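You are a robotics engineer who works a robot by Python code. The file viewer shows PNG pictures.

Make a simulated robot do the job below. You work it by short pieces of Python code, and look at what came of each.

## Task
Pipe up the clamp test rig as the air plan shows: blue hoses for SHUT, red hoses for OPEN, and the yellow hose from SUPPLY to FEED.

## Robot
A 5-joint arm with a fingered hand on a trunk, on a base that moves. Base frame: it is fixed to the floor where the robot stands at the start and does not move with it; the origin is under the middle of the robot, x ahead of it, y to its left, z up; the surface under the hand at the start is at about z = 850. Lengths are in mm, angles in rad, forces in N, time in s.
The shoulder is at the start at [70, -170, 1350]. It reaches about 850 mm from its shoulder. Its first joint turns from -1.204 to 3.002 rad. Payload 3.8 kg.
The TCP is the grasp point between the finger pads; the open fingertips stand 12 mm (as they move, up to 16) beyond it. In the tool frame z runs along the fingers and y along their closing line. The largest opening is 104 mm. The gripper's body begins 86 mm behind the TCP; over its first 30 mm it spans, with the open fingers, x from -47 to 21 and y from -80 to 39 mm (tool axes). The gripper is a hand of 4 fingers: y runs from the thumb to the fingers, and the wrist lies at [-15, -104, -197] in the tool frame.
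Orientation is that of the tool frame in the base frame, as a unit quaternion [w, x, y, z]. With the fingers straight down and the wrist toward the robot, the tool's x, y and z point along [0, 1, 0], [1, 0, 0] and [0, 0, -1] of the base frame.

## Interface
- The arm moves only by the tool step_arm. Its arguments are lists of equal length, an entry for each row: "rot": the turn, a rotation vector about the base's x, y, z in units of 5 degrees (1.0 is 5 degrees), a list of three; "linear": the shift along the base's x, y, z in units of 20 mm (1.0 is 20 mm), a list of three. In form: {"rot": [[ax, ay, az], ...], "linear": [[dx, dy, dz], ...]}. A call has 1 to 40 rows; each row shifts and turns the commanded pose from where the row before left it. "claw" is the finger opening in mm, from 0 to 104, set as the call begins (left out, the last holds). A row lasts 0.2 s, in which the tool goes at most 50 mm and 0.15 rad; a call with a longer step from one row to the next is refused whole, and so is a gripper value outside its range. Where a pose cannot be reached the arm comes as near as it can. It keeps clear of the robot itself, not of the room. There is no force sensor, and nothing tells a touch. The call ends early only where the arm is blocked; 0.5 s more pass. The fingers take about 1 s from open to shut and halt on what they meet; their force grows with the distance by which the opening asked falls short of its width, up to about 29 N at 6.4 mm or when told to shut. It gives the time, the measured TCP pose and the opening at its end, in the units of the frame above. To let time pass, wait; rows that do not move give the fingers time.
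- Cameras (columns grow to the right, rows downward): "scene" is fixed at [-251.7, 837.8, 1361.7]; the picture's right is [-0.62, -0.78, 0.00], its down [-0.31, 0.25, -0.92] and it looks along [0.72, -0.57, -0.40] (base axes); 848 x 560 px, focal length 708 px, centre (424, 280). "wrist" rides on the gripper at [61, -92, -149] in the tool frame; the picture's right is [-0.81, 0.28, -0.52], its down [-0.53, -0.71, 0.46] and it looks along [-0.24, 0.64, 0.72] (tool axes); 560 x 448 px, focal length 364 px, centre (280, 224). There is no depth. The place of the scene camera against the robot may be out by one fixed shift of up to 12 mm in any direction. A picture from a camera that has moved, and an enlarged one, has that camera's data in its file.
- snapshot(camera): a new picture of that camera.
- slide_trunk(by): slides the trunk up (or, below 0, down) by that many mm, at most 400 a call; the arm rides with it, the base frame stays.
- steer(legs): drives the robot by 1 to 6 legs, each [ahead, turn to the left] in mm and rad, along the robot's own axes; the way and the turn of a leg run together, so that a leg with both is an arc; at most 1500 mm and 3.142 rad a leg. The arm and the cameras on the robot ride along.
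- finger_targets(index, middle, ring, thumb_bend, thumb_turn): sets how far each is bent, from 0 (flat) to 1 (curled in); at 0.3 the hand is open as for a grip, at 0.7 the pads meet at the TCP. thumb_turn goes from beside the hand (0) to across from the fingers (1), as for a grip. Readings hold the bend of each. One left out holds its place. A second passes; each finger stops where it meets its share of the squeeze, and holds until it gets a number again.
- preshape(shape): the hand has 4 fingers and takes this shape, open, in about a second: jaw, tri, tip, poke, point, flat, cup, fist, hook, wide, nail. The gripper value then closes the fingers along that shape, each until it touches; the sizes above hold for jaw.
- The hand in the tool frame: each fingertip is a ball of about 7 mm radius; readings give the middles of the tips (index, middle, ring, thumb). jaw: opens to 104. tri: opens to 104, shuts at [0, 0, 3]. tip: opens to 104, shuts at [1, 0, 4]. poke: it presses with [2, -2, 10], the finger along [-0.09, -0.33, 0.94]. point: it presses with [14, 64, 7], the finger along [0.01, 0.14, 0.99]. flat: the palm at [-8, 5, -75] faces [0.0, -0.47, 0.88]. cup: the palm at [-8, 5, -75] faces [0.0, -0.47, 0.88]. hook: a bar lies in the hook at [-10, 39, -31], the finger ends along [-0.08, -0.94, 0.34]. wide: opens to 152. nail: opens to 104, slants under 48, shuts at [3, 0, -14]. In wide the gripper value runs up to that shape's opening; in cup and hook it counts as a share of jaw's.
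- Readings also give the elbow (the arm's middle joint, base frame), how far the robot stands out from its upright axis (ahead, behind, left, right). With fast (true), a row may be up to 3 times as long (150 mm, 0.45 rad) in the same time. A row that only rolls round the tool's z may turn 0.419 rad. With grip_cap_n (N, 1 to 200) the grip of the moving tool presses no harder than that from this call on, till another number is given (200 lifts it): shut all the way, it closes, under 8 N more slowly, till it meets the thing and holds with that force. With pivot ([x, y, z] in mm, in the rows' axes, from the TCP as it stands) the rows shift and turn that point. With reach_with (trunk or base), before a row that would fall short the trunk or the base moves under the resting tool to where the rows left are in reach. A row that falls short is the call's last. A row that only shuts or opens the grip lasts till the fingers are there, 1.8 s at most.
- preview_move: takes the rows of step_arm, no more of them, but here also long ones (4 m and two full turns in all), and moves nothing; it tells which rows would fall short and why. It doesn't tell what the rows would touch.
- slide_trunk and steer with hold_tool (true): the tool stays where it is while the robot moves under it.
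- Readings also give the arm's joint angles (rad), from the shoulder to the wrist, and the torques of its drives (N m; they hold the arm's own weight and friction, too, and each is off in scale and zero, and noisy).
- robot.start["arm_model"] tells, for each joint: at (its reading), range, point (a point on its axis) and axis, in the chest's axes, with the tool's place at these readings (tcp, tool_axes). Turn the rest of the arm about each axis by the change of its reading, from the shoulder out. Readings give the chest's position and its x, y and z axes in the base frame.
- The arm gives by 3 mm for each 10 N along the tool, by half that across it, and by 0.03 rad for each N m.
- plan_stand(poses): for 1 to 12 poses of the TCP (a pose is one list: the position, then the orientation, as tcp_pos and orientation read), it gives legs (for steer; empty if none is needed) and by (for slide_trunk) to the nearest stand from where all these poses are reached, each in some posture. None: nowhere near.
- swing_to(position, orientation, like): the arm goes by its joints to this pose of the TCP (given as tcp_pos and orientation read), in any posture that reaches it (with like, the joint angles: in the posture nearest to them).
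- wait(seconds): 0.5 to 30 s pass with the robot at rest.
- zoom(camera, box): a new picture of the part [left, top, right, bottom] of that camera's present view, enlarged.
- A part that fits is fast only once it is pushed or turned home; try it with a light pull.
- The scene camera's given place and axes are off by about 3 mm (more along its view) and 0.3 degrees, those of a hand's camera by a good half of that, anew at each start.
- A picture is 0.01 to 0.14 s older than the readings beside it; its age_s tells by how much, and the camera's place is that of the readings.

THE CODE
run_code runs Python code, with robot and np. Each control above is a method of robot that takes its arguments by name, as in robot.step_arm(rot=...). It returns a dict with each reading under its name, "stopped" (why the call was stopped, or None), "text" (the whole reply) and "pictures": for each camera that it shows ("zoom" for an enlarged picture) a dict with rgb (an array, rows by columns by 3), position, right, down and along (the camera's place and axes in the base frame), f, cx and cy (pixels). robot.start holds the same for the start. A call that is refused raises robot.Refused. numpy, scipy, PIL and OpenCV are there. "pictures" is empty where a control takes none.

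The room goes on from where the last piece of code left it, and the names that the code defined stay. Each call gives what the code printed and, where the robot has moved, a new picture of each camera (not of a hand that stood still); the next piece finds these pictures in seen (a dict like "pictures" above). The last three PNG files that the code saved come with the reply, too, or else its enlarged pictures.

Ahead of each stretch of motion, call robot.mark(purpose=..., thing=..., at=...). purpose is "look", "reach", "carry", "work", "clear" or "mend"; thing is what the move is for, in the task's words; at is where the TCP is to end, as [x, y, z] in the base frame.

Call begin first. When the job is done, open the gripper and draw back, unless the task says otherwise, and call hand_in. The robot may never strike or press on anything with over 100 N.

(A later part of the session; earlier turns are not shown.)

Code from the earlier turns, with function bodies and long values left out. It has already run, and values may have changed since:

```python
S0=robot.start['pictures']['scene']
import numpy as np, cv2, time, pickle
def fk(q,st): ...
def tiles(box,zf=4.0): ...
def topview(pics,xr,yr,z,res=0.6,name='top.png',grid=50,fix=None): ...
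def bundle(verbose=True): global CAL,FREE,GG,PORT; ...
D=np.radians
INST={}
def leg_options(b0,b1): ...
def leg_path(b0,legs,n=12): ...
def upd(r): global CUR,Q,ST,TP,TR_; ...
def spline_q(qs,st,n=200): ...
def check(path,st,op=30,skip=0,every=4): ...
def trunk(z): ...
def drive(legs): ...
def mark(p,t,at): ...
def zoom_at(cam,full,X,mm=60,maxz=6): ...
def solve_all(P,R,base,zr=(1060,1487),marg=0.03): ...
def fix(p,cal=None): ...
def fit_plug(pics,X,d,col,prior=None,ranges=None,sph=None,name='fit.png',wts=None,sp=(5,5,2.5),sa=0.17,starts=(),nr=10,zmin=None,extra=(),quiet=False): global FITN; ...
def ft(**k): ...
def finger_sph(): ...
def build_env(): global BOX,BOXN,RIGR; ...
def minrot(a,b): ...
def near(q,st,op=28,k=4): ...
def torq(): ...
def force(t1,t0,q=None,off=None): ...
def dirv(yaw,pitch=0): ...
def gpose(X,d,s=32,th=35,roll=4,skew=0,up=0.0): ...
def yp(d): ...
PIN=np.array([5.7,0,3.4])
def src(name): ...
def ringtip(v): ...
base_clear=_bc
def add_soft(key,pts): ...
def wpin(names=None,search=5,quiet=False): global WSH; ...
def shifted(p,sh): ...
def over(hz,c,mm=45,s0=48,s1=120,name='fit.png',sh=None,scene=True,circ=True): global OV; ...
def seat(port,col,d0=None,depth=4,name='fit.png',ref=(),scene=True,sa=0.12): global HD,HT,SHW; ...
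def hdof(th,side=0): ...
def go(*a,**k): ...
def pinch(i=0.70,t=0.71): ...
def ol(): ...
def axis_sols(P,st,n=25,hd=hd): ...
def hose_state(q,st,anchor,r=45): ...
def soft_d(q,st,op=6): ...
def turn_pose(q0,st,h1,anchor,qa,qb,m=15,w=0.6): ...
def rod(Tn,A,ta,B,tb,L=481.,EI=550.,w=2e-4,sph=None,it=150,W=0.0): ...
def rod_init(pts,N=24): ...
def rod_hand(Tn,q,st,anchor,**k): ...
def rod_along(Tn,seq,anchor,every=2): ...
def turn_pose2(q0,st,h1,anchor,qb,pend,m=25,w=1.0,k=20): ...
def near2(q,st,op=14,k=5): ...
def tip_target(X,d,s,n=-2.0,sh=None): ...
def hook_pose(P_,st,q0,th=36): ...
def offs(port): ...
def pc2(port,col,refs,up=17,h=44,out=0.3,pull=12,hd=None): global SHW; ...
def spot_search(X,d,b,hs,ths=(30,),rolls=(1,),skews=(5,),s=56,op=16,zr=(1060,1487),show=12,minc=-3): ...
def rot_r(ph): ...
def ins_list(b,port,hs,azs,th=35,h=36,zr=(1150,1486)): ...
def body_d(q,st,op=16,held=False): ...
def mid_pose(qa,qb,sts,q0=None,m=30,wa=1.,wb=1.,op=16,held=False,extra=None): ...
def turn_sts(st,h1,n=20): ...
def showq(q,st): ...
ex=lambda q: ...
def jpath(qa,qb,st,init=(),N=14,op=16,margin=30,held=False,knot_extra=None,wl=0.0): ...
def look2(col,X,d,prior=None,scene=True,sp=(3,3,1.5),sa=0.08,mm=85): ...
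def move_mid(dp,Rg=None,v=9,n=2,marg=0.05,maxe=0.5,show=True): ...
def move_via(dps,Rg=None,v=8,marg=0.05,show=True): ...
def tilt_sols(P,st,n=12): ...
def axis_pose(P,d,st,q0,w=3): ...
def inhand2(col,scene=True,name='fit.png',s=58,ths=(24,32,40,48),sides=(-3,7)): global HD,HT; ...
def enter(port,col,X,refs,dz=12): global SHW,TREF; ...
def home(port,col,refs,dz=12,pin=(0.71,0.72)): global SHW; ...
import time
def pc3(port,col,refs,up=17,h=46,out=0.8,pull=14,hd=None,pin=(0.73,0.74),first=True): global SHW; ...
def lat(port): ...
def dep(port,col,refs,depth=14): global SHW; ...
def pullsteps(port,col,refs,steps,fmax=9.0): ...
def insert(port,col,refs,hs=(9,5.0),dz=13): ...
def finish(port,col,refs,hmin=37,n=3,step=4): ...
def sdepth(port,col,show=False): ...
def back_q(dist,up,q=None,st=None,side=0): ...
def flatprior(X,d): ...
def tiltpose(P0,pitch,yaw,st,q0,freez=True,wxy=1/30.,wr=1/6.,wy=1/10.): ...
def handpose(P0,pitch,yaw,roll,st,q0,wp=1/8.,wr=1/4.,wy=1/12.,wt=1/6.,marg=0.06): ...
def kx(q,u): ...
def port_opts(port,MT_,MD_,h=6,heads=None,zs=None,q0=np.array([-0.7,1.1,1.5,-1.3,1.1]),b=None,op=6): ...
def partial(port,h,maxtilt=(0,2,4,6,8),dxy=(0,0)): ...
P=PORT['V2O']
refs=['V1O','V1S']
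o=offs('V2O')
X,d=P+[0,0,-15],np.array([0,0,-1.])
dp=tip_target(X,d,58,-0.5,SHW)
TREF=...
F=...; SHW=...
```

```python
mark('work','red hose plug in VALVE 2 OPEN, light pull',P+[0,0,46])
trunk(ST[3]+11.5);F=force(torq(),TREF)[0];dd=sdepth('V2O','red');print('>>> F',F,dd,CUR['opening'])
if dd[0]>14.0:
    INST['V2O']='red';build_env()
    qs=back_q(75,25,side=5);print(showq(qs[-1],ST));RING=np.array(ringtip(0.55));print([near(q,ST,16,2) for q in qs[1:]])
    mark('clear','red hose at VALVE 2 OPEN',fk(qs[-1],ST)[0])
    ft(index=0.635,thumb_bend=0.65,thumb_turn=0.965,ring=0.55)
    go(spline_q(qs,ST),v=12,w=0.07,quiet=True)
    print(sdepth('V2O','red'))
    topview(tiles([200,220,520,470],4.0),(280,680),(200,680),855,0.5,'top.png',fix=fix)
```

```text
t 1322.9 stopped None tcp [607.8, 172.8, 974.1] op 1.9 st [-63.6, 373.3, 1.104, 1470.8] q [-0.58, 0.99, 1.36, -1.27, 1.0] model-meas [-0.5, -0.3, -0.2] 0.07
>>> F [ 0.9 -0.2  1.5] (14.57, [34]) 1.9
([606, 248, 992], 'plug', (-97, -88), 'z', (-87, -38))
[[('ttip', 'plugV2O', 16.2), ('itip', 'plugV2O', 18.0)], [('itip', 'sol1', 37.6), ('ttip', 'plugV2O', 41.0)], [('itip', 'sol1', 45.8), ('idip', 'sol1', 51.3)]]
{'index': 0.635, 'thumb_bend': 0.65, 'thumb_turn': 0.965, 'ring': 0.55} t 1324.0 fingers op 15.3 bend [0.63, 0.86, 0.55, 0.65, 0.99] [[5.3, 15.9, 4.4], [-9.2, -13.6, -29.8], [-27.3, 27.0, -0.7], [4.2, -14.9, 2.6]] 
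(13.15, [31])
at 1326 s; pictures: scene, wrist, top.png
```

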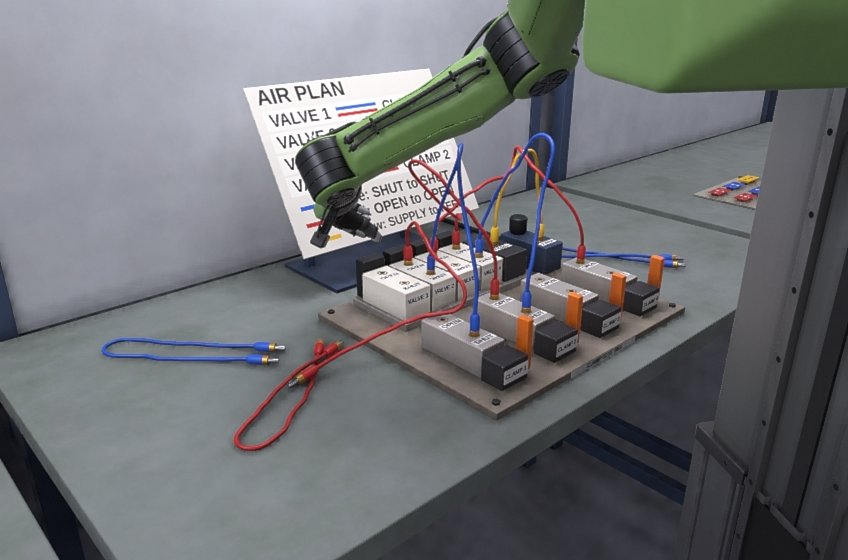

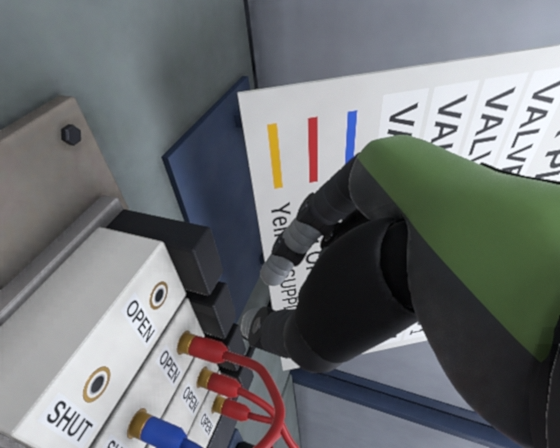

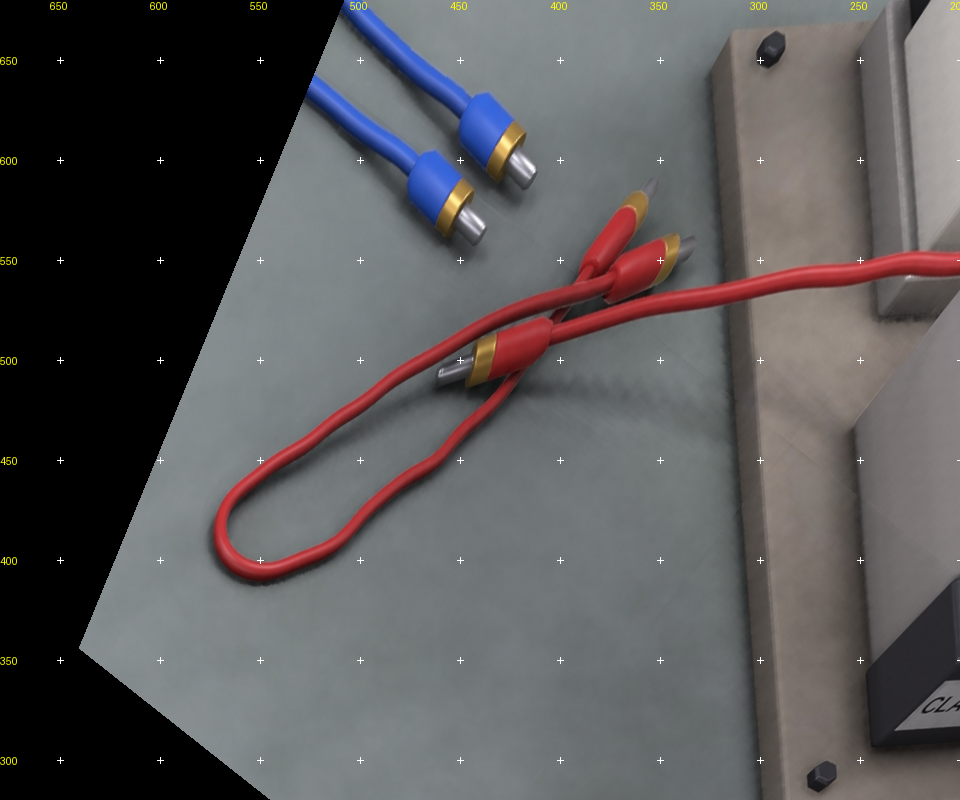

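```python
SHW=wpin(refs)
r=over(None,P+[0,0,20],mm=32,sh=SHW)
X,d=seat('V2O','red',d0=np.zeros(3),depth=14.5,sa=0.06,name=None)
```

```text
wpin ['V1O', 'V1S'] [-0.1 -1.2  0.4] res 0.07
seat n [32, 27] tip-port [0.2, 0.5, -15.0] top leans [0.8, -0.5]
  theta 37.4 side 2.9 {'i': [80.8, 22.7, 75.9], 'm': [114.5, -5.1, 94.3], 'r': [109.2, 35.3, 60.2], 't': [83.3, -7.5, 77.0]} op 15.4
at 1326 s; pictures: fit.png
```

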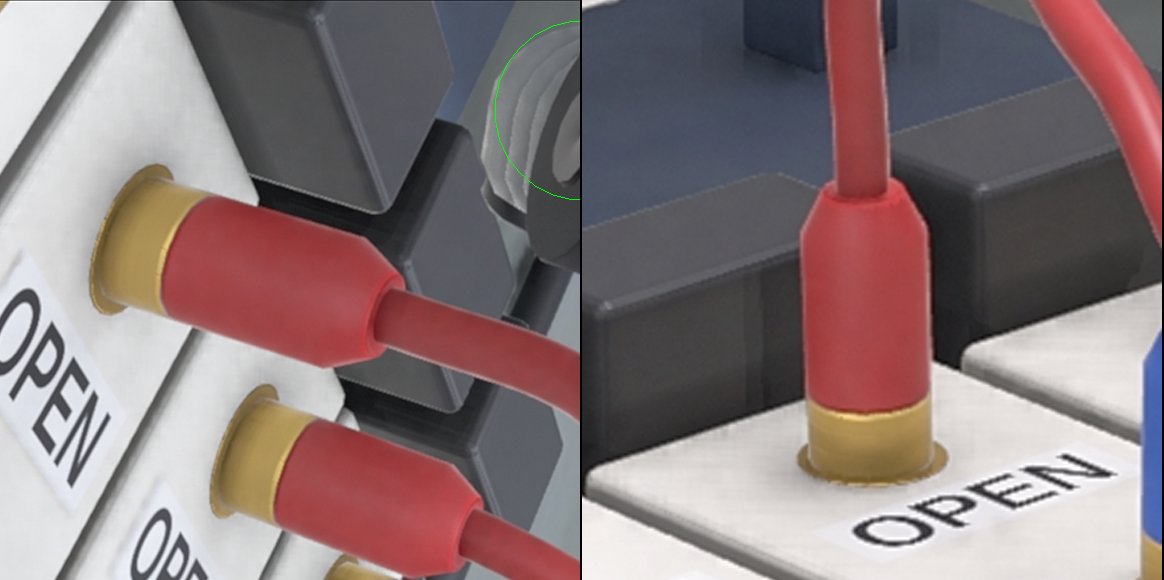

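```python
def scenefit(col,X0,yaws,pitches,ztip=854.6,name='fit.png'):
    p=shifted(zoom_at('scene',S0,np.array(X0,float)-dirv(yaws[len(yaws)//2],pitches[0])*22,70),np.zeros(3));best=[]
    def prior(X,d): return [(X[2]-ztip)/0.4]
    for yw in yaws:
        for pt in pitches:
            X,d=fit_plug([p],np.array(X0,float),dirv(yw,pt),col,prior,None,finger_sph(),None,sp=(4,4,1),sa=0.15,quiet=True);best.append((sum(FITN),X,d))
    best.sort(key=lambda a:-a[0])
    for b_ in best[:4]: print(b_[0],b_[1].round(1),yp(b_[2]))
    return fit_plug([p],best[0][1],best[0][2],col,prior,None,finger_sph(),name,sp=(4,4,1),sa=0.15)
XQ,dQ=scenefit('red',(492,461,854.6),[70,80,90],[-14,-22])
RING=np.array(ringtip(0.55))
L=spot_search(XQ,dQ,ST[:3],np.arange(0.5,1.5,0.1),ths=(32,),rolls=(-6,0),skews=(0,8),s=57,show=30)
ins_list(ST[:3],'C1O',[0.5,0.6,0.7,0.8,0.9,1.0,1.1],[-80,-60,-45,45,60],th=34,h=40)
```

```text
57 [492.7 461.9 854.5] (88, -17)
57 [492.7 461.9 854.5] (88, -17)
57 [492.7 461.9 854.5] (88, -17)
57 [492.7 461.9 854.5] (88, -17)
fit n [57] err 0.09 tip [492.7, 461.9, 854.5] yaw 88.5 pitch -16.5
0.5 (32, -6, 8, 1326) [0.03, 0.23, 1.89, -1.33, 0.85] (3.7, 'rtip', 'table')
0.5 (32, 0, 8, 1247) [0.06, 0.27, 2.11, -1.49, 0.83] (5.2, 'rtip', 'table')
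0.6 (32, -6, 8, 1398) [-0.07, 0.32, 1.72, -1.08, 1.0] (3.7, 'rtip', 'table')
0.6 (32, 0, 8, 1312) [-0.1, 0.39, 2.0, -1.26, 1.02] (5.2, 'rtip', 'table')
0.7 (32, -6, 8, 1434) [-0.15, 0.4, 1.63, -0.96, 1.15] (3.7, 'rtip', 'table')
0.7 (32, 0, 8, 1341) [-0.22, 0.51, 1.96, -1.15, 1.21] (5.2, 'rtip', 'table')
0.8 (32, -6, 8, 1451) [-0.24, 0.48, 1.59, -0.89, 1.31] (3.7, 'rtip', 'table')
0.8 (32, 0, 8, 1352) [-0.34, 0.65, 1.95, -1.09, 1.44] (5.2, 'rtip', 'table')
0.9 (32, -6, 8, 1456) [-0.34, 0.57, 1.6, -0.85, 1.49] (3.7, 'rtip', 'table')
0.9 (32, 0, 0, 1282) [-1.04, 1.77, 2.14, -0.94, 2.69] (4.5, 'rtip', 'table')
0.9 (32, 0, 0, 1457) [-0.38, 0.6, 1.57, -0.68, 1.39] (4.5, 'rtip', 'table')
0.9 (32, 0, 8, 1349) [-0.5, 0.82, 1.99, -1.07, 1.71] (5.2, 'rtip', 'table')
1.0 (32, -6, 8, 1450) [-0.47, 0.68, 1.64, -0.84, 1.71] (3.7, 'rtip', 'table')
1.0 (32, 0, 0, 1393) [-0.63, 0.89, 1.83, -0.81, 1.8] (4.5, 'rtip', 'table')
1.0 (32, 0, 0, 1325) [-0.88, 1.31, 2.04, -0.9, 2.28] (4.5, 'rtip', 'table')
1.0 (32, 0, 8, 1296) [-1.02, 1.56, 2.16, -1.1, 2.65] (5.2, 'rtip', 'table')
1.0 (32, 0, 8, 1326) [-0.76, 1.13, 2.07, -1.08, 2.16] (5.2, 'rtip', 'table')
1.1 (32, -6, 0, 1359) [-1.02, 1.35, 1.92, -0.77, 2.5] (2.5, 'rtip', 'table')
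1.1 (32, -6, 8, 1428) [-0.66, 0.84, 1.73, -0.85, 1.99] (3.7, 'rtip', 'table')
0.5 45 1333 [-0.9, 1.5, 1.7, 0.8, -0.4] [] {'a': [(-41, 'wr1'), (-28, 'wrist')], 'd': [(-7, 'rmcp'), (0, 'iprox')]}
0.5 60 1297 [-0.9, 1.7, 1.6, 1.0, -0.4] [] {'a': [(-26, 'fa'), (-3, 'wr1')], 'r': [(3, 'tbase')], 'd': [(3, 'rprox')]}
0.6 45 1371 [-0.9, 1.4, 1.6, 0.8, -0.4] [] {'a': [(-41, 'wr1'), (-28, 'wrist')], 'd': [(-7, 'rmcp'), (0, 'iprox')]}
0.6 60 1336 [-1.0, 1.6, 1.5, 1.0, -0.5] [] {'a': [(-30, 'fa'), (-3, 'wr1')], 'r': [(3, 'tbase')], 'd': [(3, 'rprox')]}
0.7 45 1402 [-0.9, 1.2, 1.5, 0.9, -0.5] [] {'a': [(-41, 'wr1'), (-28, 'wrist')], 'd': [(-7, 'rmcp'), (0, 'iprox')]}
0.7 60 1366 [-1.0, 1.4, 1.4, 1.1, -0.5] [] {'a': [(-34, 'fa'), (-3, 'wr1')], 'r': [(3, 'tbase')], 'd': [(3, 'rprox')]}
0.8 45 1429 [-0.9, 1.1, 1.4, 0.9, -0.6] [] {'a': [(-41, 'wr1'), (-28, 'wrist')], 'd': [(-7, 'rmcp'), (0, 'iprox')]}
0.8 60 1390 [-1.0, 1.3, 1.3, 1.1, -0.6] [] {'a': [(-37, 'fa'), (-3, 'wr1')], 'r': [(3, 'tbase')], 'd': [(3, 'rprox')]}
0.9 45 1453 [-0.9, 1.0, 1.2, 1.0, -0.6] [] {'a': [(-41, 'wr1'), (-28, 'wrist')], 'd': [(-7, 'rmcp'), (0, 'iprox')]}
0.9 60 1409 [-1.0, 1.2, 1.2, 1.2, -0.6] [] {'a': [(-40, 'fa'), (-3, 'wr1')], 'r': [(3, 'tbase')], 'd': [(3, 'rprox')]}
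1.0 45 1475 [-0.9, 0.9, 1.1, 1.1, -0.6] [] {'a': [(-41, 'wr1'), (-28, 'wrist')], 'd': [(-7, 'rmcp'), (0, 'iprox')]}
1.0 60 1425 [-1.1, 1.1, 1.1, 1.3, -0.7] [] {'a': [(-40, 'fa'), (-3, 'wr1')], 'r': [(3, 'tbase')], 'd': [(3, 'rprox')]}
1.1 60 1438 [-1.0, 1.0, 1.0, 1.3, -0.7] [] {'a': [(-37, 'fa'), (-3, 'wr1')], 'r': [(3, 'tbase')], 'd': [(3, 'rprox')]}
at 1326 s; pictures: fit.png
```

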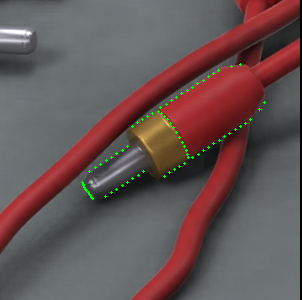

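```python
print(src('solve_all')[1]);print(src('gpose')[1])
def insR(az,th,side=0):
    o=np.array([np.cos(D(az)),np.sin(D(az)),0]);dn=np.array([0,0,-1.]);z=o*np.cos(D(th))+dn*np.sin(D(th));x=dn*np.cos(D(th))-o*np.sin(D(th));R=np.c_[x,np.cross(z,x),z]
    return R@minrot(hdof(th,side),hdof(th,0)) if side else R
R=insR(-70,34);t0=time.time();print(solve_all(PORT['C1O']+[0,0,45]-R@PIN,R,np.array([-231,441,1.1])),time.time()-t0)
print(gpose(XQ,dQ,57,32,0,5))
```

```text
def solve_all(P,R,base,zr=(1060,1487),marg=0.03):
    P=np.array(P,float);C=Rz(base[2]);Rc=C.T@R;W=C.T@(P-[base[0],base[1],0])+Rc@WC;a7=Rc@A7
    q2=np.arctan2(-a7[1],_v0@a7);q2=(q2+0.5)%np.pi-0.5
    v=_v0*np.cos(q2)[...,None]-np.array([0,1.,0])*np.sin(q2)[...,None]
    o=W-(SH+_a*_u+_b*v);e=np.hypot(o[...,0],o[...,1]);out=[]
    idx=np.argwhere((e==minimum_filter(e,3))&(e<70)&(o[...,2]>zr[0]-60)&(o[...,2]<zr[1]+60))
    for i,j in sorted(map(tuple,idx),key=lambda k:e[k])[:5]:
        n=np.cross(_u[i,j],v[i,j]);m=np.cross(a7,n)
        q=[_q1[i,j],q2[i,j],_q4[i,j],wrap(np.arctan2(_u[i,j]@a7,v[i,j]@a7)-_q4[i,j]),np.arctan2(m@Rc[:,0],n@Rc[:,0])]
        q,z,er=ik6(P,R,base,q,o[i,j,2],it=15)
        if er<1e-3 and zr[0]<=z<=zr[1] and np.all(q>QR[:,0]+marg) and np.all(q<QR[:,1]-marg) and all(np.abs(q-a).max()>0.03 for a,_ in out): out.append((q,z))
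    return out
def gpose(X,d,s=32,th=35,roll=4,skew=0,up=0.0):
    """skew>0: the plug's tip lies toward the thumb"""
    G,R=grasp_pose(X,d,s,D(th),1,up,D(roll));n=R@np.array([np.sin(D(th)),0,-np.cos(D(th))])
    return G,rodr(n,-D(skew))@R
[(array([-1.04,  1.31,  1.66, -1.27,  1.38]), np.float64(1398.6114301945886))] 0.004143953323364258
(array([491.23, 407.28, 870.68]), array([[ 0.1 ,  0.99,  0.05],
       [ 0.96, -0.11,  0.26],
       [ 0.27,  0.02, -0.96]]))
at 1326 s; pictures: none, as the robot has not moved
```

```python
def ins_opts(port,b,azs,th=34,h=45,op=6,zr=(1150,1470)):
    out=[]
    for az in azs:
        R=insR(az,th)
        for q,z in solve_all(PORT[port]+[0,0,h]-R@PIN,R,b,zr=zr,marg=0.12):
            out.append((az,z,q))
    return out
def pick_opts(X,d,b,s=57,combos=((32,0,5),(32,-5,5),(32,0,12),(32,-5,-3),(32,0,-3))):
    out=[]
    for th,ro,sk in combos:
        G,R=gpose(X,d,s,th,ro,sk)
        for q,z in solve_all(G-R@PIN,R,b,zr=(1150,1487),marg=0.12): out.append(((th,ro,sk),z,q))
    return out
RING=np.array(ringtip(0.76))
for az in (-110,-95,-80,-70,-60,-50):
    io=None
    for bx in [(-231,441,1.1),(-231,441,0.9),(-231,441,0.7),(-280,400,0.9),(-280,440,0.7)]:
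        o=ins_opts('C1O',np.array(bx),[az],h=38)
        if o: print(az,bx,round(o[0][1]),o[0][2].round(2),[(n[0],n[1],round(n[2])) for n in near(o[0][2],np.r_[bx,o[0][1]],6,4)]);break
res=[]
for x in (-260,-220,-180,-140,-100):
    for y in (340,380,420,460,500):
        for h in np.arange(0.3,1.4,0.15):
            b=np.array([x,y,h])
            if base_clear(np.array([x]),np.array([y]),h).min()<25: continue
            io=ins_opts('C1O',b,(-90,-80,-70,-60))
            if not io: continue
            po=pick_opts(XQ,dQ,b)
            if po: res.append((x,y,round(h,2),[(a,round(z)) for a,z,q in io],[(c,round(z)) for c,z,q in po][:3]))
for r_ in res: print(r_)
```

```text
-110 (-231, 441, 1.1) 1439 [-0.19  0.89  1.04 -1.55  0.94] [('ttip', 'C1', 30), ('itip', 'C1', 30), ('idip', 'C1', 36), ('tip_', 'plugC1S', 37)]
-95 (-231, 441, 1.1) 1433 [-0.44  0.96  1.3  -1.46  0.98] [('tip_', 'plugC1S', 30), ('ttip', 'C1', 30), ('itip', 'C1', 30), ('idip', 'C1', 36)]
-80 (-231, 441, 1.1) 1413 [-0.74  1.1   1.53 -1.35  1.13] [('tip_', 'plugC1S', 24), ('ttip', 'C1', 30), ('itip', 'C1', 30), ('tmcp', 'arch', 33)]
-70 (-231, 441, 0.9) 1341 [-0.75  1.33  1.81 -1.37  1.04] [('tip_', 'plugC1S', 22), ('tmcp', 'arch', 23), ('ttip', 'C1', 30), ('itip', 'C1', 30)]
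-60 (-231, 441, 0.7) 1267 [-0.53  1.38  2.   -1.31  0.71] [('tmcp', 'arch', 14), ('tip_', 'plugC1S', 20), ('thenar', 'arch', 23), ('ttip', 'C1', 30)]
(-260, 340, np.float64(0.75), [(-60, 1188)], [((32, 0, 12), 1435)])
(-260, 340, np.float64(0.9), [(-80, 1210), (-70, 1261), (-60, 1286)], [((32, 0, 12), 1485)])
(-260, 340, np.float64(1.35), [(-80, 1467), (-70, 1442)], [((32, 0, -3), 1347)])
(-260, 380, np.float64(1.35), [(-70, 1442)], [((32, 0, 5), 1366), ((32, 0, -3), 1367)])
(-260, 420, np.float64(1.2), [(-90, 1459), (-80, 1442), (-70, 1417)], [((32, 0, 5), 1341), ((32, 0, -3), 1340)])
(-260, 460, np.float64(1.05), [(-90, 1418), (-80, 1409), (-70, 1392)], [((32, 0, 5), 1314), ((32, 0, -3), 1311)])
(-260, 460, np.float64(1.2), [(-80, 1448)], [((32, 0, 5), 1361), ((32, 0, 12), 1358), ((32, 0, -3), 1354)])
(-220, 340, np.float64(0.75), [(-60, 1192)], [((32, 0, 12), 1405)])
(-220, 340, np.float64(0.9), [(-70, 1266), (-60, 1286)], [((32, 0, 12), 1454)])
(-220, 340, np.float64(1.05), [(-90, 1335), (-80, 1344), (-70, 1347), (-60, 1347)], [((32, 0, 12), 1480)])
(-220, 340, np.float64(1.35), [(-80, 1465), (-70, 1435)], [((32, 0, 5), 1370), ((32, 0, 12), 1473), ((32, 0, -3), 1380)])
(-220, 380, np.float64(0.75), [(-70, 1206), (-60, 1247)], [((32, 0, 12), 1472)])
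(-220, 380, np.float64(1.2), [(-90, 1447), (-80, 1430), (-70, 1409)], [((32, 0, -3), 1352)])
(-220, 420, np.float64(1.05), [(-90, 1404), (-80, 1396), (-70, 1383)], [((32, 0, -3), 1324)])
(-220, 420, np.float64(1.2), [(-90, 1464), (-80, 1441)], [((32, 0, 5), 1377), ((32, 0, -3), 1376)])
(-220, 460, np.float64(0.9), [(-90, 1358), (-80, 1360), (-70, 1357)], [((32, 0, -3), 1294)])
(-220, 460, np.float64(1.05), [(-90, 1425), (-80, 1410)], [((32, 0, 5), 1341), ((32, 0, 12), 1335), ((32, 0, -3), 1341)])
(-220, 460, np.float64(1.2), [(-80, 1445)], [((32, 0, 5), 1414), ((32, -5, 5), 1376), ((32, -5, -3), 1374)])
(-180, 340, np.float64(0.75), [(-60, 1189)], [((32, 0, 12), 1369)])
(-180, 340, np.float64(0.9), [(-70, 1263), (-60, 1283)], [((32, 0, 12), 1416)])
(-180, 340, np.float64(1.05), [(-80, 1340), (-70, 1341), (-60, 1342)], [((32, 0, 12), 1437)])
(-180, 340, np.float64(1.2), [(-90, 1423), (-80, 1407), (-70, 1390)], [((32, 0, 12), 1436), ((32, 0, -3), 1349)])
(-180, 340, np.float64(1.35), [(-80, 1456), (-70, 1424)], [((32, 0, 12), 1386), ((32, 0, -3), 1425)])
(-180, 380, np.float64(0.75), [(-70, 1212), (-60, 1246)], [((32, 0, 12), 1429)])
(-180, 380, np.float64(0.9), [(-80, 1294), (-70, 1306), (-60, 1320)], [((32, 0, 12), 1450)])
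(-180, 380, np.float64(1.05), [(-90, 1377), (-80, 1371), (-70, 1364)], [((32, 0, 12), 1448), ((32, 0, -3), 1323)])
(-180, 380, np.float64(1.2), [(-90, 1445), (-80, 1423)], [((32, 0, 5), 1375), ((32, 0, 12), 1414), ((32, 0, -3), 1381)])
(-180, 380, np.float64(1.35), [(-80, 1463)], [((32, -5, 5), 1410), ((32, -5, -3), 1416), ((32, 0, -3), 1486)])
(-180, 420, np.float64(0.6), [(-60, 1213)], [((32, 0, 12), 1465)])
(-180, 420, np.float64(0.75), [(-80, 1240), (-70, 1268), (-60, 1292)], [((32, 0, 12), 1484)])
(-180, 420, np.float64(0.9), [(-90, 1328), (-80, 1334), (-70, 1336)], [((32, 0, 12), 1480), ((32, 0, -3), 1297)])
(-180, 420, np.float64(1.05), [(-90, 1405), (-80, 1392)], [((32, 0, 5), 1340), ((32, 0, 12), 1450), ((32, 0, -3), 1346)])
(-180, 420, np.float64(1.2), [(-90, 1461), (-80, 1433)], [((32, -5, 5), 1383), ((32, -5, -3), 1387), ((32, 0, -3), 1420)])
(-180, 420, np.float64(1.35), [(-80, 1464)], [((32, -5, 5), 1457), ((32, -5, -3), 1442)])
(-180, 460, np.float64(0.6), [(-70, 1225), (-60, 1252)], [((32, 0, -3), 1225)])
(-180, 460, np.float64(0.75), [(-90, 1271), (-80, 1292), (-70, 1305)], [((32, 0, -3), 1268)])
(-180, 460, np.float64(0.9), [(-90, 1364), (-80, 1361)], [((32, 0, 5), 1310), ((32, 0, -3), 1314)])
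(-180, 460, np.float64(1.05), [(-90, 1426), (-80, 1406)], [((32, 0, 5), 1377), ((32, 0, 12), 1382), ((32, 0, 12), 1420)])
(-180, 460, np.float64(1.2), [(-80, 1437)], [((32, -5, 5), 1413), ((32, -5, -3), 1408), ((32, 0, -3), 1452)])
(-140, 340, np.float64(0.9), [(-60, 1273)], [((32, 0, 5), 1475), ((32, 0, 12), 1377)])
(-140, 340, np.float64(1.05), [(-70, 1328)], [((32, 0, 5), 1466), ((32, 0, 12), 1395)])
(-140, 340, np.float64(1.2), [(-90, 1414), (-80, 1394), (-70, 1376)], [((32, 0, 5), 1422), ((32, 0, 5), 1350), ((32, 0, 12), 1388)])
(-140, 340, np.float64(1.35), [(-80, 1442)], [((32, -5, -3), 1414)])
(-140, 380, np.float64(0.75), [(-60, 1242)], [((32, 0, 12), 1386)])
(-140, 380, np.float64(0.9), [(-70, 1299)], [((32, 0, 12), 1403)])
(-140, 380, np.float64(1.05), [(-80, 1362), (-70, 1353)], [((32, 0, 5), 1471), ((32, 0, 12), 1395), ((32, 0, -3), 1336)])
(-140, 380, np.float64(1.2), [(-90, 1437), (-80, 1411)], [((32, -5, -3), 1385), ((32, 0, -3), 1441)])
(-140, 380, np.float64(1.35), [(-80, 1448)], [((32, -5, -3), 1462)])
(-140, 420, np.float64(0.75), [(-70, 1267)], [((32, 0, 12), 1430)])
(-140, 420, np.float64(0.9), [(-80, 1329), (-70, 1331)], [((32, 0, 12), 1420), ((32, 0, -3), 1308)])
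(-140, 420, np.float64(1.05), [(-90, 1400), (-80, 1383)], [((32, 0, 5), 1448), ((32, 0, 5), 1378), ((32, -5, -3), 1359)])
(-140, 420, np.float64(1.2), [(-90, 1453), (-80, 1421)], [((32, -5, 5), 1422), ((32, -5, -3), 1418)])
(-140, 460, np.float64(0.6), [(-70, 1231)], [((32, 0, -3), 1236)])
(-140, 460, np.float64(0.75), [(-80, 1295), (-70, 1308)], [((32, 0, 12), 1471), ((32, 0, -3), 1280)])
(-140, 460, np.float64(0.9), [(-90, 1364), (-80, 1357)], [((32, 0, 5), 1326), ((32, 0, 12), 1423), ((32, 0, 12), 1314)])
(-140, 460, np.float64(1.05), [(-90, 1420), (-80, 1398)], [((32, -5, 5), 1379), ((32, -5, -3), 1382), ((32, 0, -3), 1415)])
(-140, 460, np.float64(1.2), [(-90, 1463)], [((32, -5, -3), 1448)])
(-140, 500, np.float64(0.45), [(-70, 1194), (-60, 1226)], [((32, 0, -3), 1198)])
(-140, 500, np.float64(0.6), [(-80, 1254), (-70, 1277)], [((32, 0, 5), 1252), ((32, 0, -3), 1249)])
(-140, 500, np.float64(0.75), [(-90, 1325), (-80, 1329)], [((32, 0, 5), 1294), ((32, 0, 12), 1288), ((32, 0, -3), 1300)])
(-140, 500, np.float64(0.9), [(-90, 1389), (-80, 1376)], [((32, 0, 5), 1367), ((32, -5, 5), 1348), ((32, -5, -3), 1351)])
(-140, 500, np.float64(1.05), [(-90, 1434)], [((32, -5, 5), 1414), ((32, -5, -3), 1405), ((32, 0, -3), 1449)])
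(-100, 380, np.float64(1.2), [(-90, 1422), (-80, 1393)], [((32, -5, -3), 1413)])
(-100, 420, np.float64(1.05), [(-90, 1388), (-80, 1369)], [((32, -5, 5), 1365), ((32, -5, -3), 1375), ((32, 0, -3), 1442)])
(-100, 420, np.float64(1.2), [(-90, 1437)], [((32, -5, -3), 1472)])
(-100, 460, np.float64(0.75), [(-80, 1291)], [((32, 0, 5), 1280), ((32, 0, 12), 1404), ((32, 0, -3), 1289)])
(-100, 460, np.float64(0.9), [(-90, 1357), (-80, 1348)], [((32, 0, 5), 1371), ((32, 0, 5), 1429), ((32, -5, 5), 1337)])
(-100, 460, np.float64(1.05), [(-90, 1408)], [((32, -5, 5), 1434), ((32, -5, -3), 1411)])
(-100, 500, np.float64(0.6), [(-80, 1259), (-70, 1289)], [((32, 0, 5), 1256), ((32, -5, -3), 1274), ((32, 0, -3), 1261)])
(-100, 500, np.float64(0.75), [(-90, 1325), (-80, 1327)], [((32, 0, 5), 1309), ((32, 0, 12), 1296), ((32, 0, 12), 1416)])
(-100, 500, np.float64(0.9), [(-90, 1382)], [((32, -5, 5), 1370), ((32, -5, -3), 1372), ((32, 0, -3), 1400)])
(-100, 500, np.float64(1.05), [(-90, 1422)], [((32, -5, -3), 1444)])
at 1326 s; pictures: none, as the robot has not moved
```

```python
for xy in [(-64,374),(-140,380),(-140,420),(-110,400)]:
    print(xy)
    for port,azs,hs in [('V1O',(-100,-80),(0.9,1.05,1.2)),('V1S',(-100,-80),(0.9,1.05,1.2)),('V3S',(0,10),(0.3,0.45,0.6)),('C3O',(30,45,60),(0.3,0.45,0.6)),('C3S',(30,45,60),(0.3,0.45,0.6)),('C4S',(20,35),(0.3,0.45,0.6))]:
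        print('  ',port,[(h,[(a,round(z)) for a,z,q in ins_opts(port,np.r_[xy,h],azs)]) for h in hs])
for b1 in [(-140,380,1.2),(-140,420,1.1),(-120,420,1.08),(-140,400,1.15)]:
    b1=np.array(b1);print(b1,[np.round(o,2).tolist() for o in leg_options(ST[:3],b1)[:3]],[(a,round(z)) for a,z,q in ins_opts('C1O',b1,(-100,-90,-80,-70))],[(c,round(z)) for c,z,q in pick_opts(XQ,dQ,b1)])
```

```text
(-64, 374)
   V1O [(0.9, [(-80, 1313)]), (1.05, [(-100, 1391), (-80, 1394)]), (1.2, [(-80, 1449)])]
   V1S [(0.9, [(-80, 1321)]), (1.05, [(-100, 1407), (-80, 1392)]), (1.2, [(-80, 1441)])]
   V3S [(0.3, [(0, 1266), (10, 1246)]), (0.45, [(0, 1378), (10, 1352)]), (0.6, [(0, 1465), (10, 1428)])]
   C3O [(0.3, [(30, 1301), (45, 1239), (60, 1161)]), (0.45, [(30, 1354), (45, 1296), (60, 1234)]), (0.6, [(30, 1390), (45, 1328), (60, 1265)])]
   C3S [(0.3, [(30, 1355), (45, 1309), (60, 1266)]), (0.45, [(30, 1395), (45, 1346)]), (0.6, [(30, 1423)])]
   C4S [(0.3, [(20, 1330), (35, 1259)]), (0.45, [(20, 1360), (35, 1285)]), (0.6, [(20, 1367)])]
(-140, 380)
   V1O [(0.9, [(-80, 1289)]), (1.05, [(-100, 1344), (-80, 1384)]), (1.2, [(-100, 1438), (-80, 1445)])]
   V1S [(0.9, [(-80, 1318)]), (1.05, [(-100, 1390), (-80, 1398)]), (1.2, [(-80, 1452)])]
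   V3S [(0.3, []), (0.45, [(0, 1273), (10, 1242)]), (0.6, [(0, 1378), (10, 1342)])]
   C3O [(0.3, [(30, 1180)]), (0.45, [(30, 1270), (45, 1168)]), (0.6, [(30, 1317), (45, 1223)])]
   C3S [(0.3, [(30, 1282), (45, 1210)]), (0.45, [(30, 1338), (45, 1274), (60, 1200)]), (0.6, [(30, 1374), (45, 1306)])]
   C4S [(0.3, [(20, 1239)]), (0.45, [(20, 1283)]), (0.6, [(20, 1287)])]
(-140, 420)
   V1O [(0.9, [(-100, 1233), (-80, 1332)]), (1.05, [(-100, 1383), (-80, 1406)]), (1.2, [(-100, 1457), (-80, 1456)])]
   V1S [(0.9, [(-100, 1315), (-80, 1355)]), (1.05, [(-100, 1423), (-80, 1417)]), (1.2, [(-80, 1461)])]
   V3S [(0.3, []), (0.45, [(0, 1281), (10, 1241)]), (0.6, [(0, 1376), (10, 1333)])]
   C3O [(0.3, []), (0.45, [(30, 1233)]), (0.6, [(30, 1272)])]
   C3S [(0.3, [(30, 1260), (45, 1168)]), (0.45, [(30, 1312), (45, 1233)]), (0.6, [(30, 1340)])]
   C4S [(0.3, [(20, 1163)]), (0.45, [(20, 1192)]), (0.6, [])]
(-110, 400)
   V1O [(0.9, [(-80, 1327)]), (1.05, [(-100, 1390), (-80, 1404)]), (1.2, [(-100, 1469), (-80, 1456)])]
   V1S [(0.9, [(-80, 1344)]), (1.05, [(-100, 1420), (-80, 1410)]), (1.2, [(-80, 1456)])]
   V3S [(0.3, [(0, 1195), (10, 1154)]), (0.45, [(0, 1326), (10, 1295)]), (0.6, [(0, 1416), (10, 1378)])]
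   C3O [(0.3, [(30, 1227)]), (0.45, [(30, 1295), (45, 1208)]), (0.6, [(30, 1332), (45, 1246)])]
   C3S [(0.3, [(30, 1307), (45, 1243), (60, 1169)]), (0.45, [(30, 1353), (45, 1292)]), (0.6, [(30, 1381), (45, 1316)])]
   C4S [(0.3, [(20, 1255)]), (0.45, [(20, 1287)]), (0.6, [])]
[-140.   380.     1.2] [[[0.0, -1.17], [-75.59, 0.0], [0.0, 1.27]], [[0.0, 1.97], [75.59, 0.0], [0.0, -1.87]], [[-96.22, -2.35], [0.0, 2.44]]] [(-100, 1463), (-90, 1437), (-80, 1411)] [((32, -5, -3), 1385), ((32, 0, -3), 1441)]
[-140.   420.     1.1] [[[0.0, 1.5], [87.96, 0.0], [0.0, -1.5]], [[0.0, -1.65], [-87.96, 0.0], [0.0, 1.64]]] [(-100, 1441), (-90, 1419), (-80, 1397)] [((32, -5, 5), 1368), ((32, -5, -3), 1376), ((32, 0, -3), 1406)]
[-120.    420.      1.08] [[[0.0, 1.35], [71.56, 0.0], [0.0, -1.38]], [[0.0, -1.79], [-71.56, 0.0], [0.0, 1.77]]] [(-100, 1428), (-90, 1406), (-80, 1385)] [((32, -5, 5), 1369), ((32, -5, -3), 1378), ((32, 0, -3), 1423)]
[-140.    400.      1.15] [[[0.0, -1.43], [-79.53, 0.0], [0.0, 1.47]], [[0.0, 1.71], [79.53, 0.0], [0.0, -1.67]]] [(-100, 1452), (-90, 1427), (-80, 1404)] [((32, -5, -3), 1381), ((32, 0, -3), 1421)]
at 1326 s; pictures: none, as the robot has not moved
```

```python
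cmb=((32,0,5),(32,-5,5),(32,0,12),(32,-5,-3),(32,0,-3),(32,-10,5),(32,-10,-3))
for hd in (0.6,0.85,1.1,1.4,1.7,2.0):
  for dist in (-150,-110,-70,60,110,160):
    xy=ST[:2]+dist*np.array([np.cos(hd),np.sin(hd)])
    for h in np.arange(0.6,1.75,0.1):
        b=np.r_[xy,h]
        if base_clear(xy[:1],xy[1:],h).min()<25: continue
        io=ins_opts('C1O',b,(-100,-85,-70))
        if len(io)<2: continue
        po=pick_opts(XQ,dQ,b,combos=cmb)
        if po: print(hd,dist,xy.round(),round(h,1),[(a,round(z)) for a,z,q in io],[(c,round(z)) for c,z,q in po][:3])
```

```text
0.6 -150 [-188.  290.] 1.2 [(-85, 1381), (-70, 1371)] [((32, 0, 12), 1443)]
0.6 -150 [-188.  290.] 1.3 [(-100, 1456), (-85, 1432), (-70, 1405)] [((32, 0, 12), 1450)]
0.6 -110 [-155.  313.] 1.2 [(-85, 1391), (-70, 1371)] [((32, 0, 5), 1467), ((32, 0, 12), 1413)]
0.6 -110 [-155.  313.] 1.3 [(-85, 1436), (-70, 1400)] [((32, 0, 5), 1437), ((32, 0, 12), 1409), ((32, 0, -3), 1380)]
0.6 -70 [-122.  335.] 1.2 [(-85, 1394), (-70, 1366)] [((32, 0, 5), 1387), ((32, 0, 5), 1354), ((32, 0, 12), 1371)]
0.85 -150 [-164.  262.] 1.3 [(-85, 1408), (-70, 1385)] [((32, 0, 5), 1475), ((32, 0, 12), 1429)]
0.85 -150 [-164.  262.] 1.4 [(-85, 1455), (-70, 1417)] [((32, 0, 5), 1466), ((32, 0, 12), 1436)]
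0.85 -110 [-137.  292.] 1.3 [(-100, 1456), (-85, 1418), (-70, 1385)] [((32, 0, 5), 1426), ((32, 0, 12), 1401), ((32, 0, -3), 1365)]
0.85 -110 [-137.  292.] 1.4 [(-85, 1460), (-70, 1412)] [((32, 0, 12), 1394)]
1.1 -150 [-133.  241.] 1.4 [(-85, 1433), (-70, 1396)] [((32, 0, 5), 1438), ((32, 0, 12), 1416)]
1.1 -110 [-114.  277.] 1.4 [(-85, 1443), (-70, 1397)] [((32, 0, 12), 1387)]
1.7 60 [-72. 434.] 1.1 [(-100, 1431), (-85, 1385)] [((32, -5, -3), 1454), ((32, -10, -3), 1402)]
2.0 60 [-90. 429.] 1.1 [(-100, 1435), (-85, 1392)] [((32, -5, -3), 1420)]
2.0 110 [-110.  475.] 0.9 [(-100, 1381), (-85, 1364)] [((32, 0, 5), 1380), ((32, -5, 5), 1344), ((32, -5, -3), 1351)]
2.0 110 [-110.  475.] 1.0 [(-100, 1426), (-85, 1392)] [((32, -5, 5), 1392), ((32, -5, -3), 1391), ((32, 0, -3), 1439)]
at 1326 s; pictures: none, as the robot has not moved
```

```python
RING=np.array(ringtip(0.62))
cmb=((32,0,4),(32,0,8),(32,0,12),(32,-4,8),(32,-4,12))
for Lg in (-110,-140,-170,-200):
    for tn in (0.25,0.3,0.35,0.4,0.45):
        b=leg_path(ST[:3],[[Lg,tn]],4)[-1][:3]
        io=ins_opts('C1O',b,(-100,-90,-80,-70),zr=(1150,1480));po=pick_opts(XQ,dQ,b,combos=cmb)
        if io and po: print(Lg,tn,b.round(2),[(a,round(z)) for a,z,q in io],[(c,round(z),q.round(1).tolist()) for c,z,q in po][:2])
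```

```text
-110 0.3 [-98.74 270.56   1.4 ] [(-70, 1386)] [((32, 0, 8), 1370, [-1.0, 1.2, 1.8, -1.0, 2.7]), ((32, 0, 12), 1378, [-0.9, 1.1, 1.8, -1.1, 2.6])]
-110 0.35 [-96.08 269.89   1.45] [(-90, 1473), (-80, 1433), (-70, 1397)] [((32, 0, 12), 1375, [-1.0, 1.2, 1.8, -1.1, 2.7]), ((32, -4, 8), 1437, [-0.8, 0.9, 1.6, -0.8, 2.4])]
-110 0.4 [-93.41 269.3    1.5 ] [(-80, 1449)] [((32, -4, 8), 1420, [-0.9, 1.0, 1.6, -0.9, 2.6]), ((32, -4, 12), 1431, [-0.8, 1.0, 1.6, -0.9, 2.5])]
-110 0.45 [-90.72 268.8    1.55] [(-80, 1464)] [((32, -4, 12), 1423, [-1.0, 1.0, 1.7, -0.9, 2.7])]
-140 0.35 [-104.67  241.3     1.45] [(-70, 1397)] [((32, 0, 4), 1398, [-0.8, 1.1, 1.7, -0.9, 2.5]), ((32, 0, 8), 1400, [-0.8, 1.0, 1.7, -1.0, 2.4])]
-140 0.4 [-101.26  240.55    1.5 ] [(-80, 1446), (-70, 1410)] [((32, 0, 8), 1393, [-0.9, 1.1, 1.7, -1.0, 2.6]), ((32, 0, 12), 1399, [-0.8, 1.0, 1.7, -1.0, 2.6])]
-140 0.45 [-97.84 239.92   1.55] [(-80, 1463), (-70, 1421)] [((32, 0, 12), 1398, [-0.9, 1.1, 1.7, -1.0, 2.7]), ((32, -4, 8), 1456, [-0.8, 0.9, 1.5, -0.8, 2.4])]
-170 0.4 [-109.12  211.8     1.5 ] [(-90, 1475), (-80, 1440), (-70, 1408)] [((32, 0, 4), 1427, [-0.7, 0.9, 1.5, -0.8, 2.3]), ((32, 0, 8), 1422, [-0.7, 0.9, 1.6, -0.9, 2.4])]
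-170 0.45 [-104.96  211.03    1.55] [(-80, 1459), (-70, 1422)] [((32, 0, 4), 1417, [-0.8, 1.0, 1.6, -0.9, 2.5]), ((32, 0, 8), 1419, [-0.8, 1.0, 1.6, -0.9, 2.5])]
-200 0.45 [-112.08  182.15    1.55] [(-80, 1451), (-70, 1420)] [((32, 0, 4), 1448, [-0.6, 0.9, 1.4, -0.8, 2.3]), ((32, 0, 8), 1439, [-0.6, 0.9, 1.5, -0.9, 2.3])]
at 1326 s; pictures: none, as the robot has not moved
```

```python
add_soft('q',[PORT['V2O']+[0,0,36],(603,170,1005),(560,175,985),(490,190,935),(478,215,920),(485,330,893),(490,390,875)])
LEG=[[-140,0.37]];b=leg_path(ST[:3],LEG,4)[-1][:3]
po=pick_opts(XQ+[0,0,15],dQ,b,combos=((32,0,6),));print(po)
_,zP,qg=po[0]
path=jpath(Q,qg,ST,op=16,margin=40);c=check(path,ST,16);print([showq(q,ST)[0] for q in path[::25]],showq(qg,ST))
sts=[np.r_[p[:3],ST[3]] for p in leg_path(ST[:3],LEG,10)];cs=min([near(qg,s,16,1)[0] for s in sts],key=lambda a:a[2]);print(cs,base_clear(*np.array(sts).T[:3]).min())
if c[0]>15 and cs[2]>15:
    mark('reach','free red hose plug on the left table',gpose(XQ,dQ,57,32,0,6)[0]+[0,0,20])
    ft(ring=0.62)
    go(path,v=22,w=0.12,quiet=True)
    drive(LEG)
```

```text
[((32, 0, 6), np.float64(1410.057886926373), array([-0.88,  1.09,  1.7 , -0.92,  2.53]))]
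path: min clear (24.9, 'rtip', 'V1') at 1.0 self 209 z 949.0 999.0 len 102.0
[[604, 249, 992], [599, 260, 984], [593, 271, 976], [587, 282, 967], [581, 293, 960], [574, 301, 955], [566, 309, 952], [558, 314, 949]] ([550, 315, 947], 'plug', (58, -22), 'z', (55, -74))
('rtip', 'V1', 24.9) 119.78885975566243
{'ring': 0.62} t 1326.9 fingers op 15.4 bend [0.63, 0.86, 0.62, 0.65, 0.99] [[5.3, 15.9, 4.4], [-9.2, -13.6, -29.8], [-27.7, 18.7, 0.1], [5.2, -14.4, 2.9]] 
t 1332.1 stopped None tcp [491.6, 403.7, 949.6] op 15.4 st [-101.3, 240.0, 1.476, 1470.7] q [-0.88, 1.09, 1.7, -0.92, 2.54] model-meas [0.5, -2.5, -1.2] 0.21
at 1332 s; pictures: scene, wrist
```

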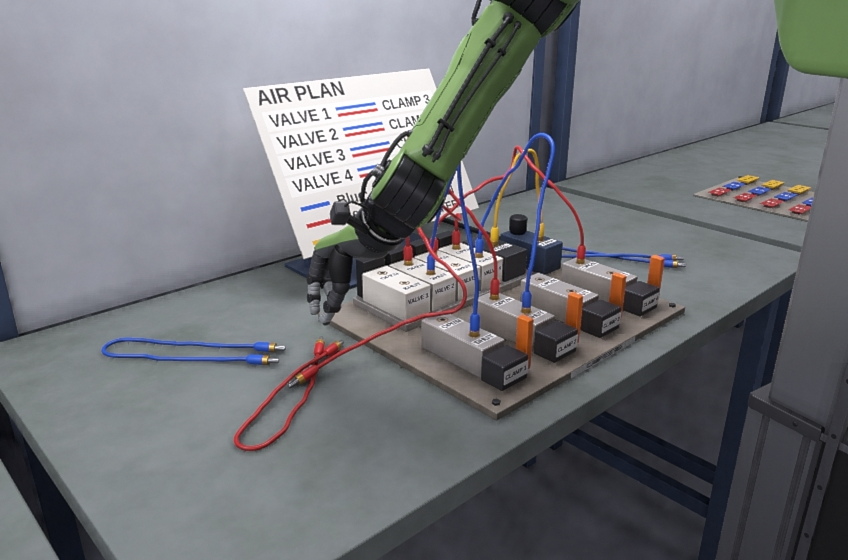

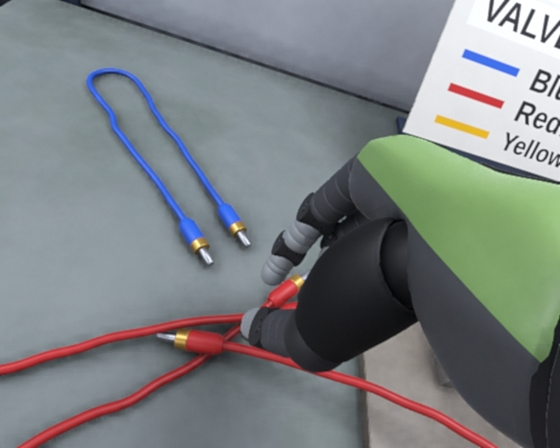

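```python
trunk(ST[3]-56)
SHW=np.zeros(3)
tipprior=lambda X,d:[(X[2]-854.6)/0.7]
X,d=look2('red',XQ,dQ,prior=tipprior)
print(tip_target(X,d,57,-2,SHW))
r=over(None,X-d*65,mm=60,sh=SHW)
```

```text
t 1333.4 stopped None tcp [492.4, 403.4, 893.1] op 15.4 st [-101.4, 241.9, 1.476, 1416.2] q [-0.88, 1.09, 1.7, -0.92, 2.54] model-meas [0.3, -0.5, 0.5] 0.09
fit n [34, 67] err 0.12 tip [494.7, 460.9, 853.2] yaw 91.0 pitch -14.6
  theta 30.5 side -8.3 {'i': [61.2, 13.2, 22.9], 'm': [86.5, -20.3, 45.1], 'r': [91.9, 11.5, 9.9], 't': [57.7, -16.9, 24.2]} op 15.4
[  1.56  -4.07 -25.36]
at 1333 s; pictures: scene, wrist, fit.png
```

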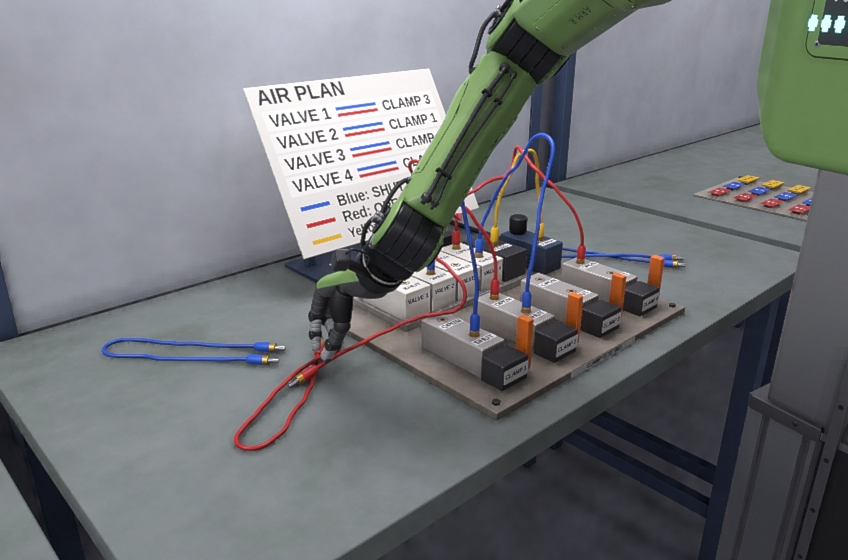

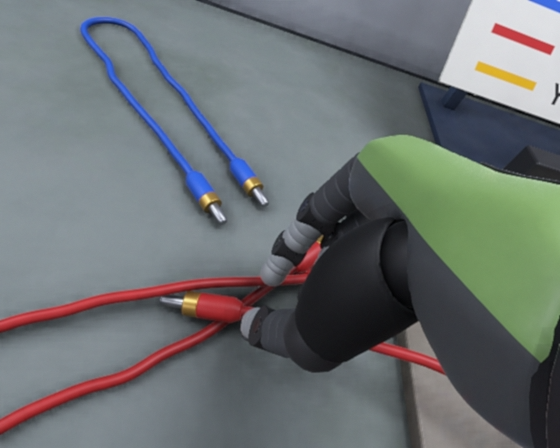

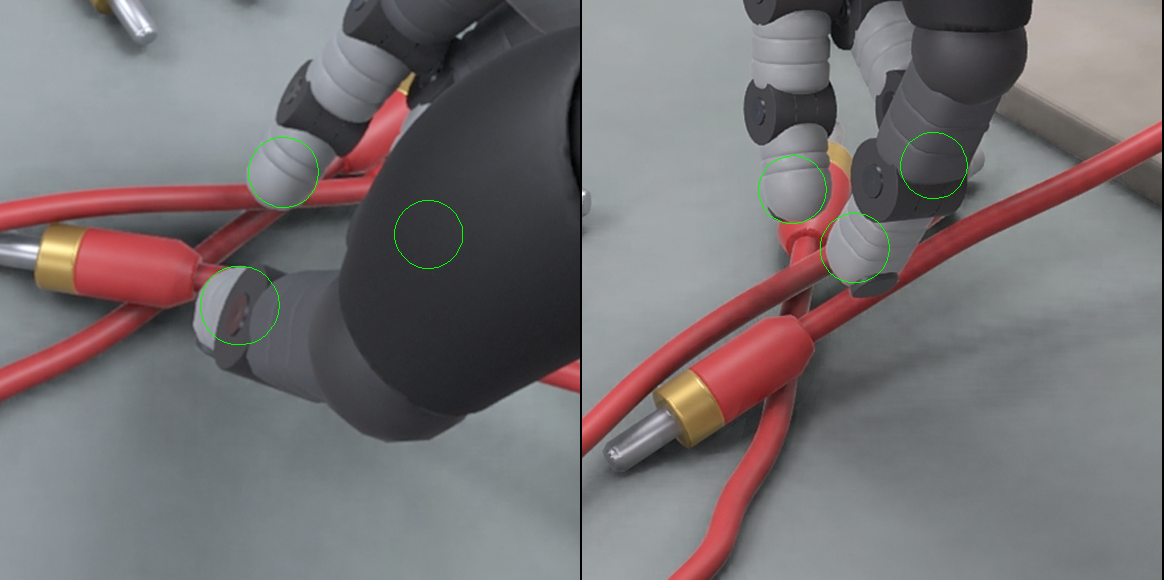

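```python
X0,d0=X.copy(),d.copy()
dps=[tip_target(X,d,57.5,12,SHW),tip_target(X,d,57,-1,SHW)]
move_via(dps,v=9)
X,d=look2('red',X0,d0,prior=tipprior)
r=over(None,X-d*60,mm=45,sh=SHW)
```

```text
err [ 0.6 -0.9  0.3] [-0.79  0.99  1.61 -0.87  2.41] [('mdip', 'arch', 1.5), ('rtip', 'table', 5.5)]
fit n [36, 59] err 0.11 tip [494.1, 459.9, 852.4] yaw 93.2 pitch -12.8
  theta 28.0 side -10.4 {'i': [57.7, 12.3, 1.1], 'm': [80.7, -21.9, 24.5], 'r': [88.9, 9.5, -10.6], 't': [53.0, -17.6, 2.4]} op 15.4
at 1335 s; pictures: scene, wrist, fit.png
```

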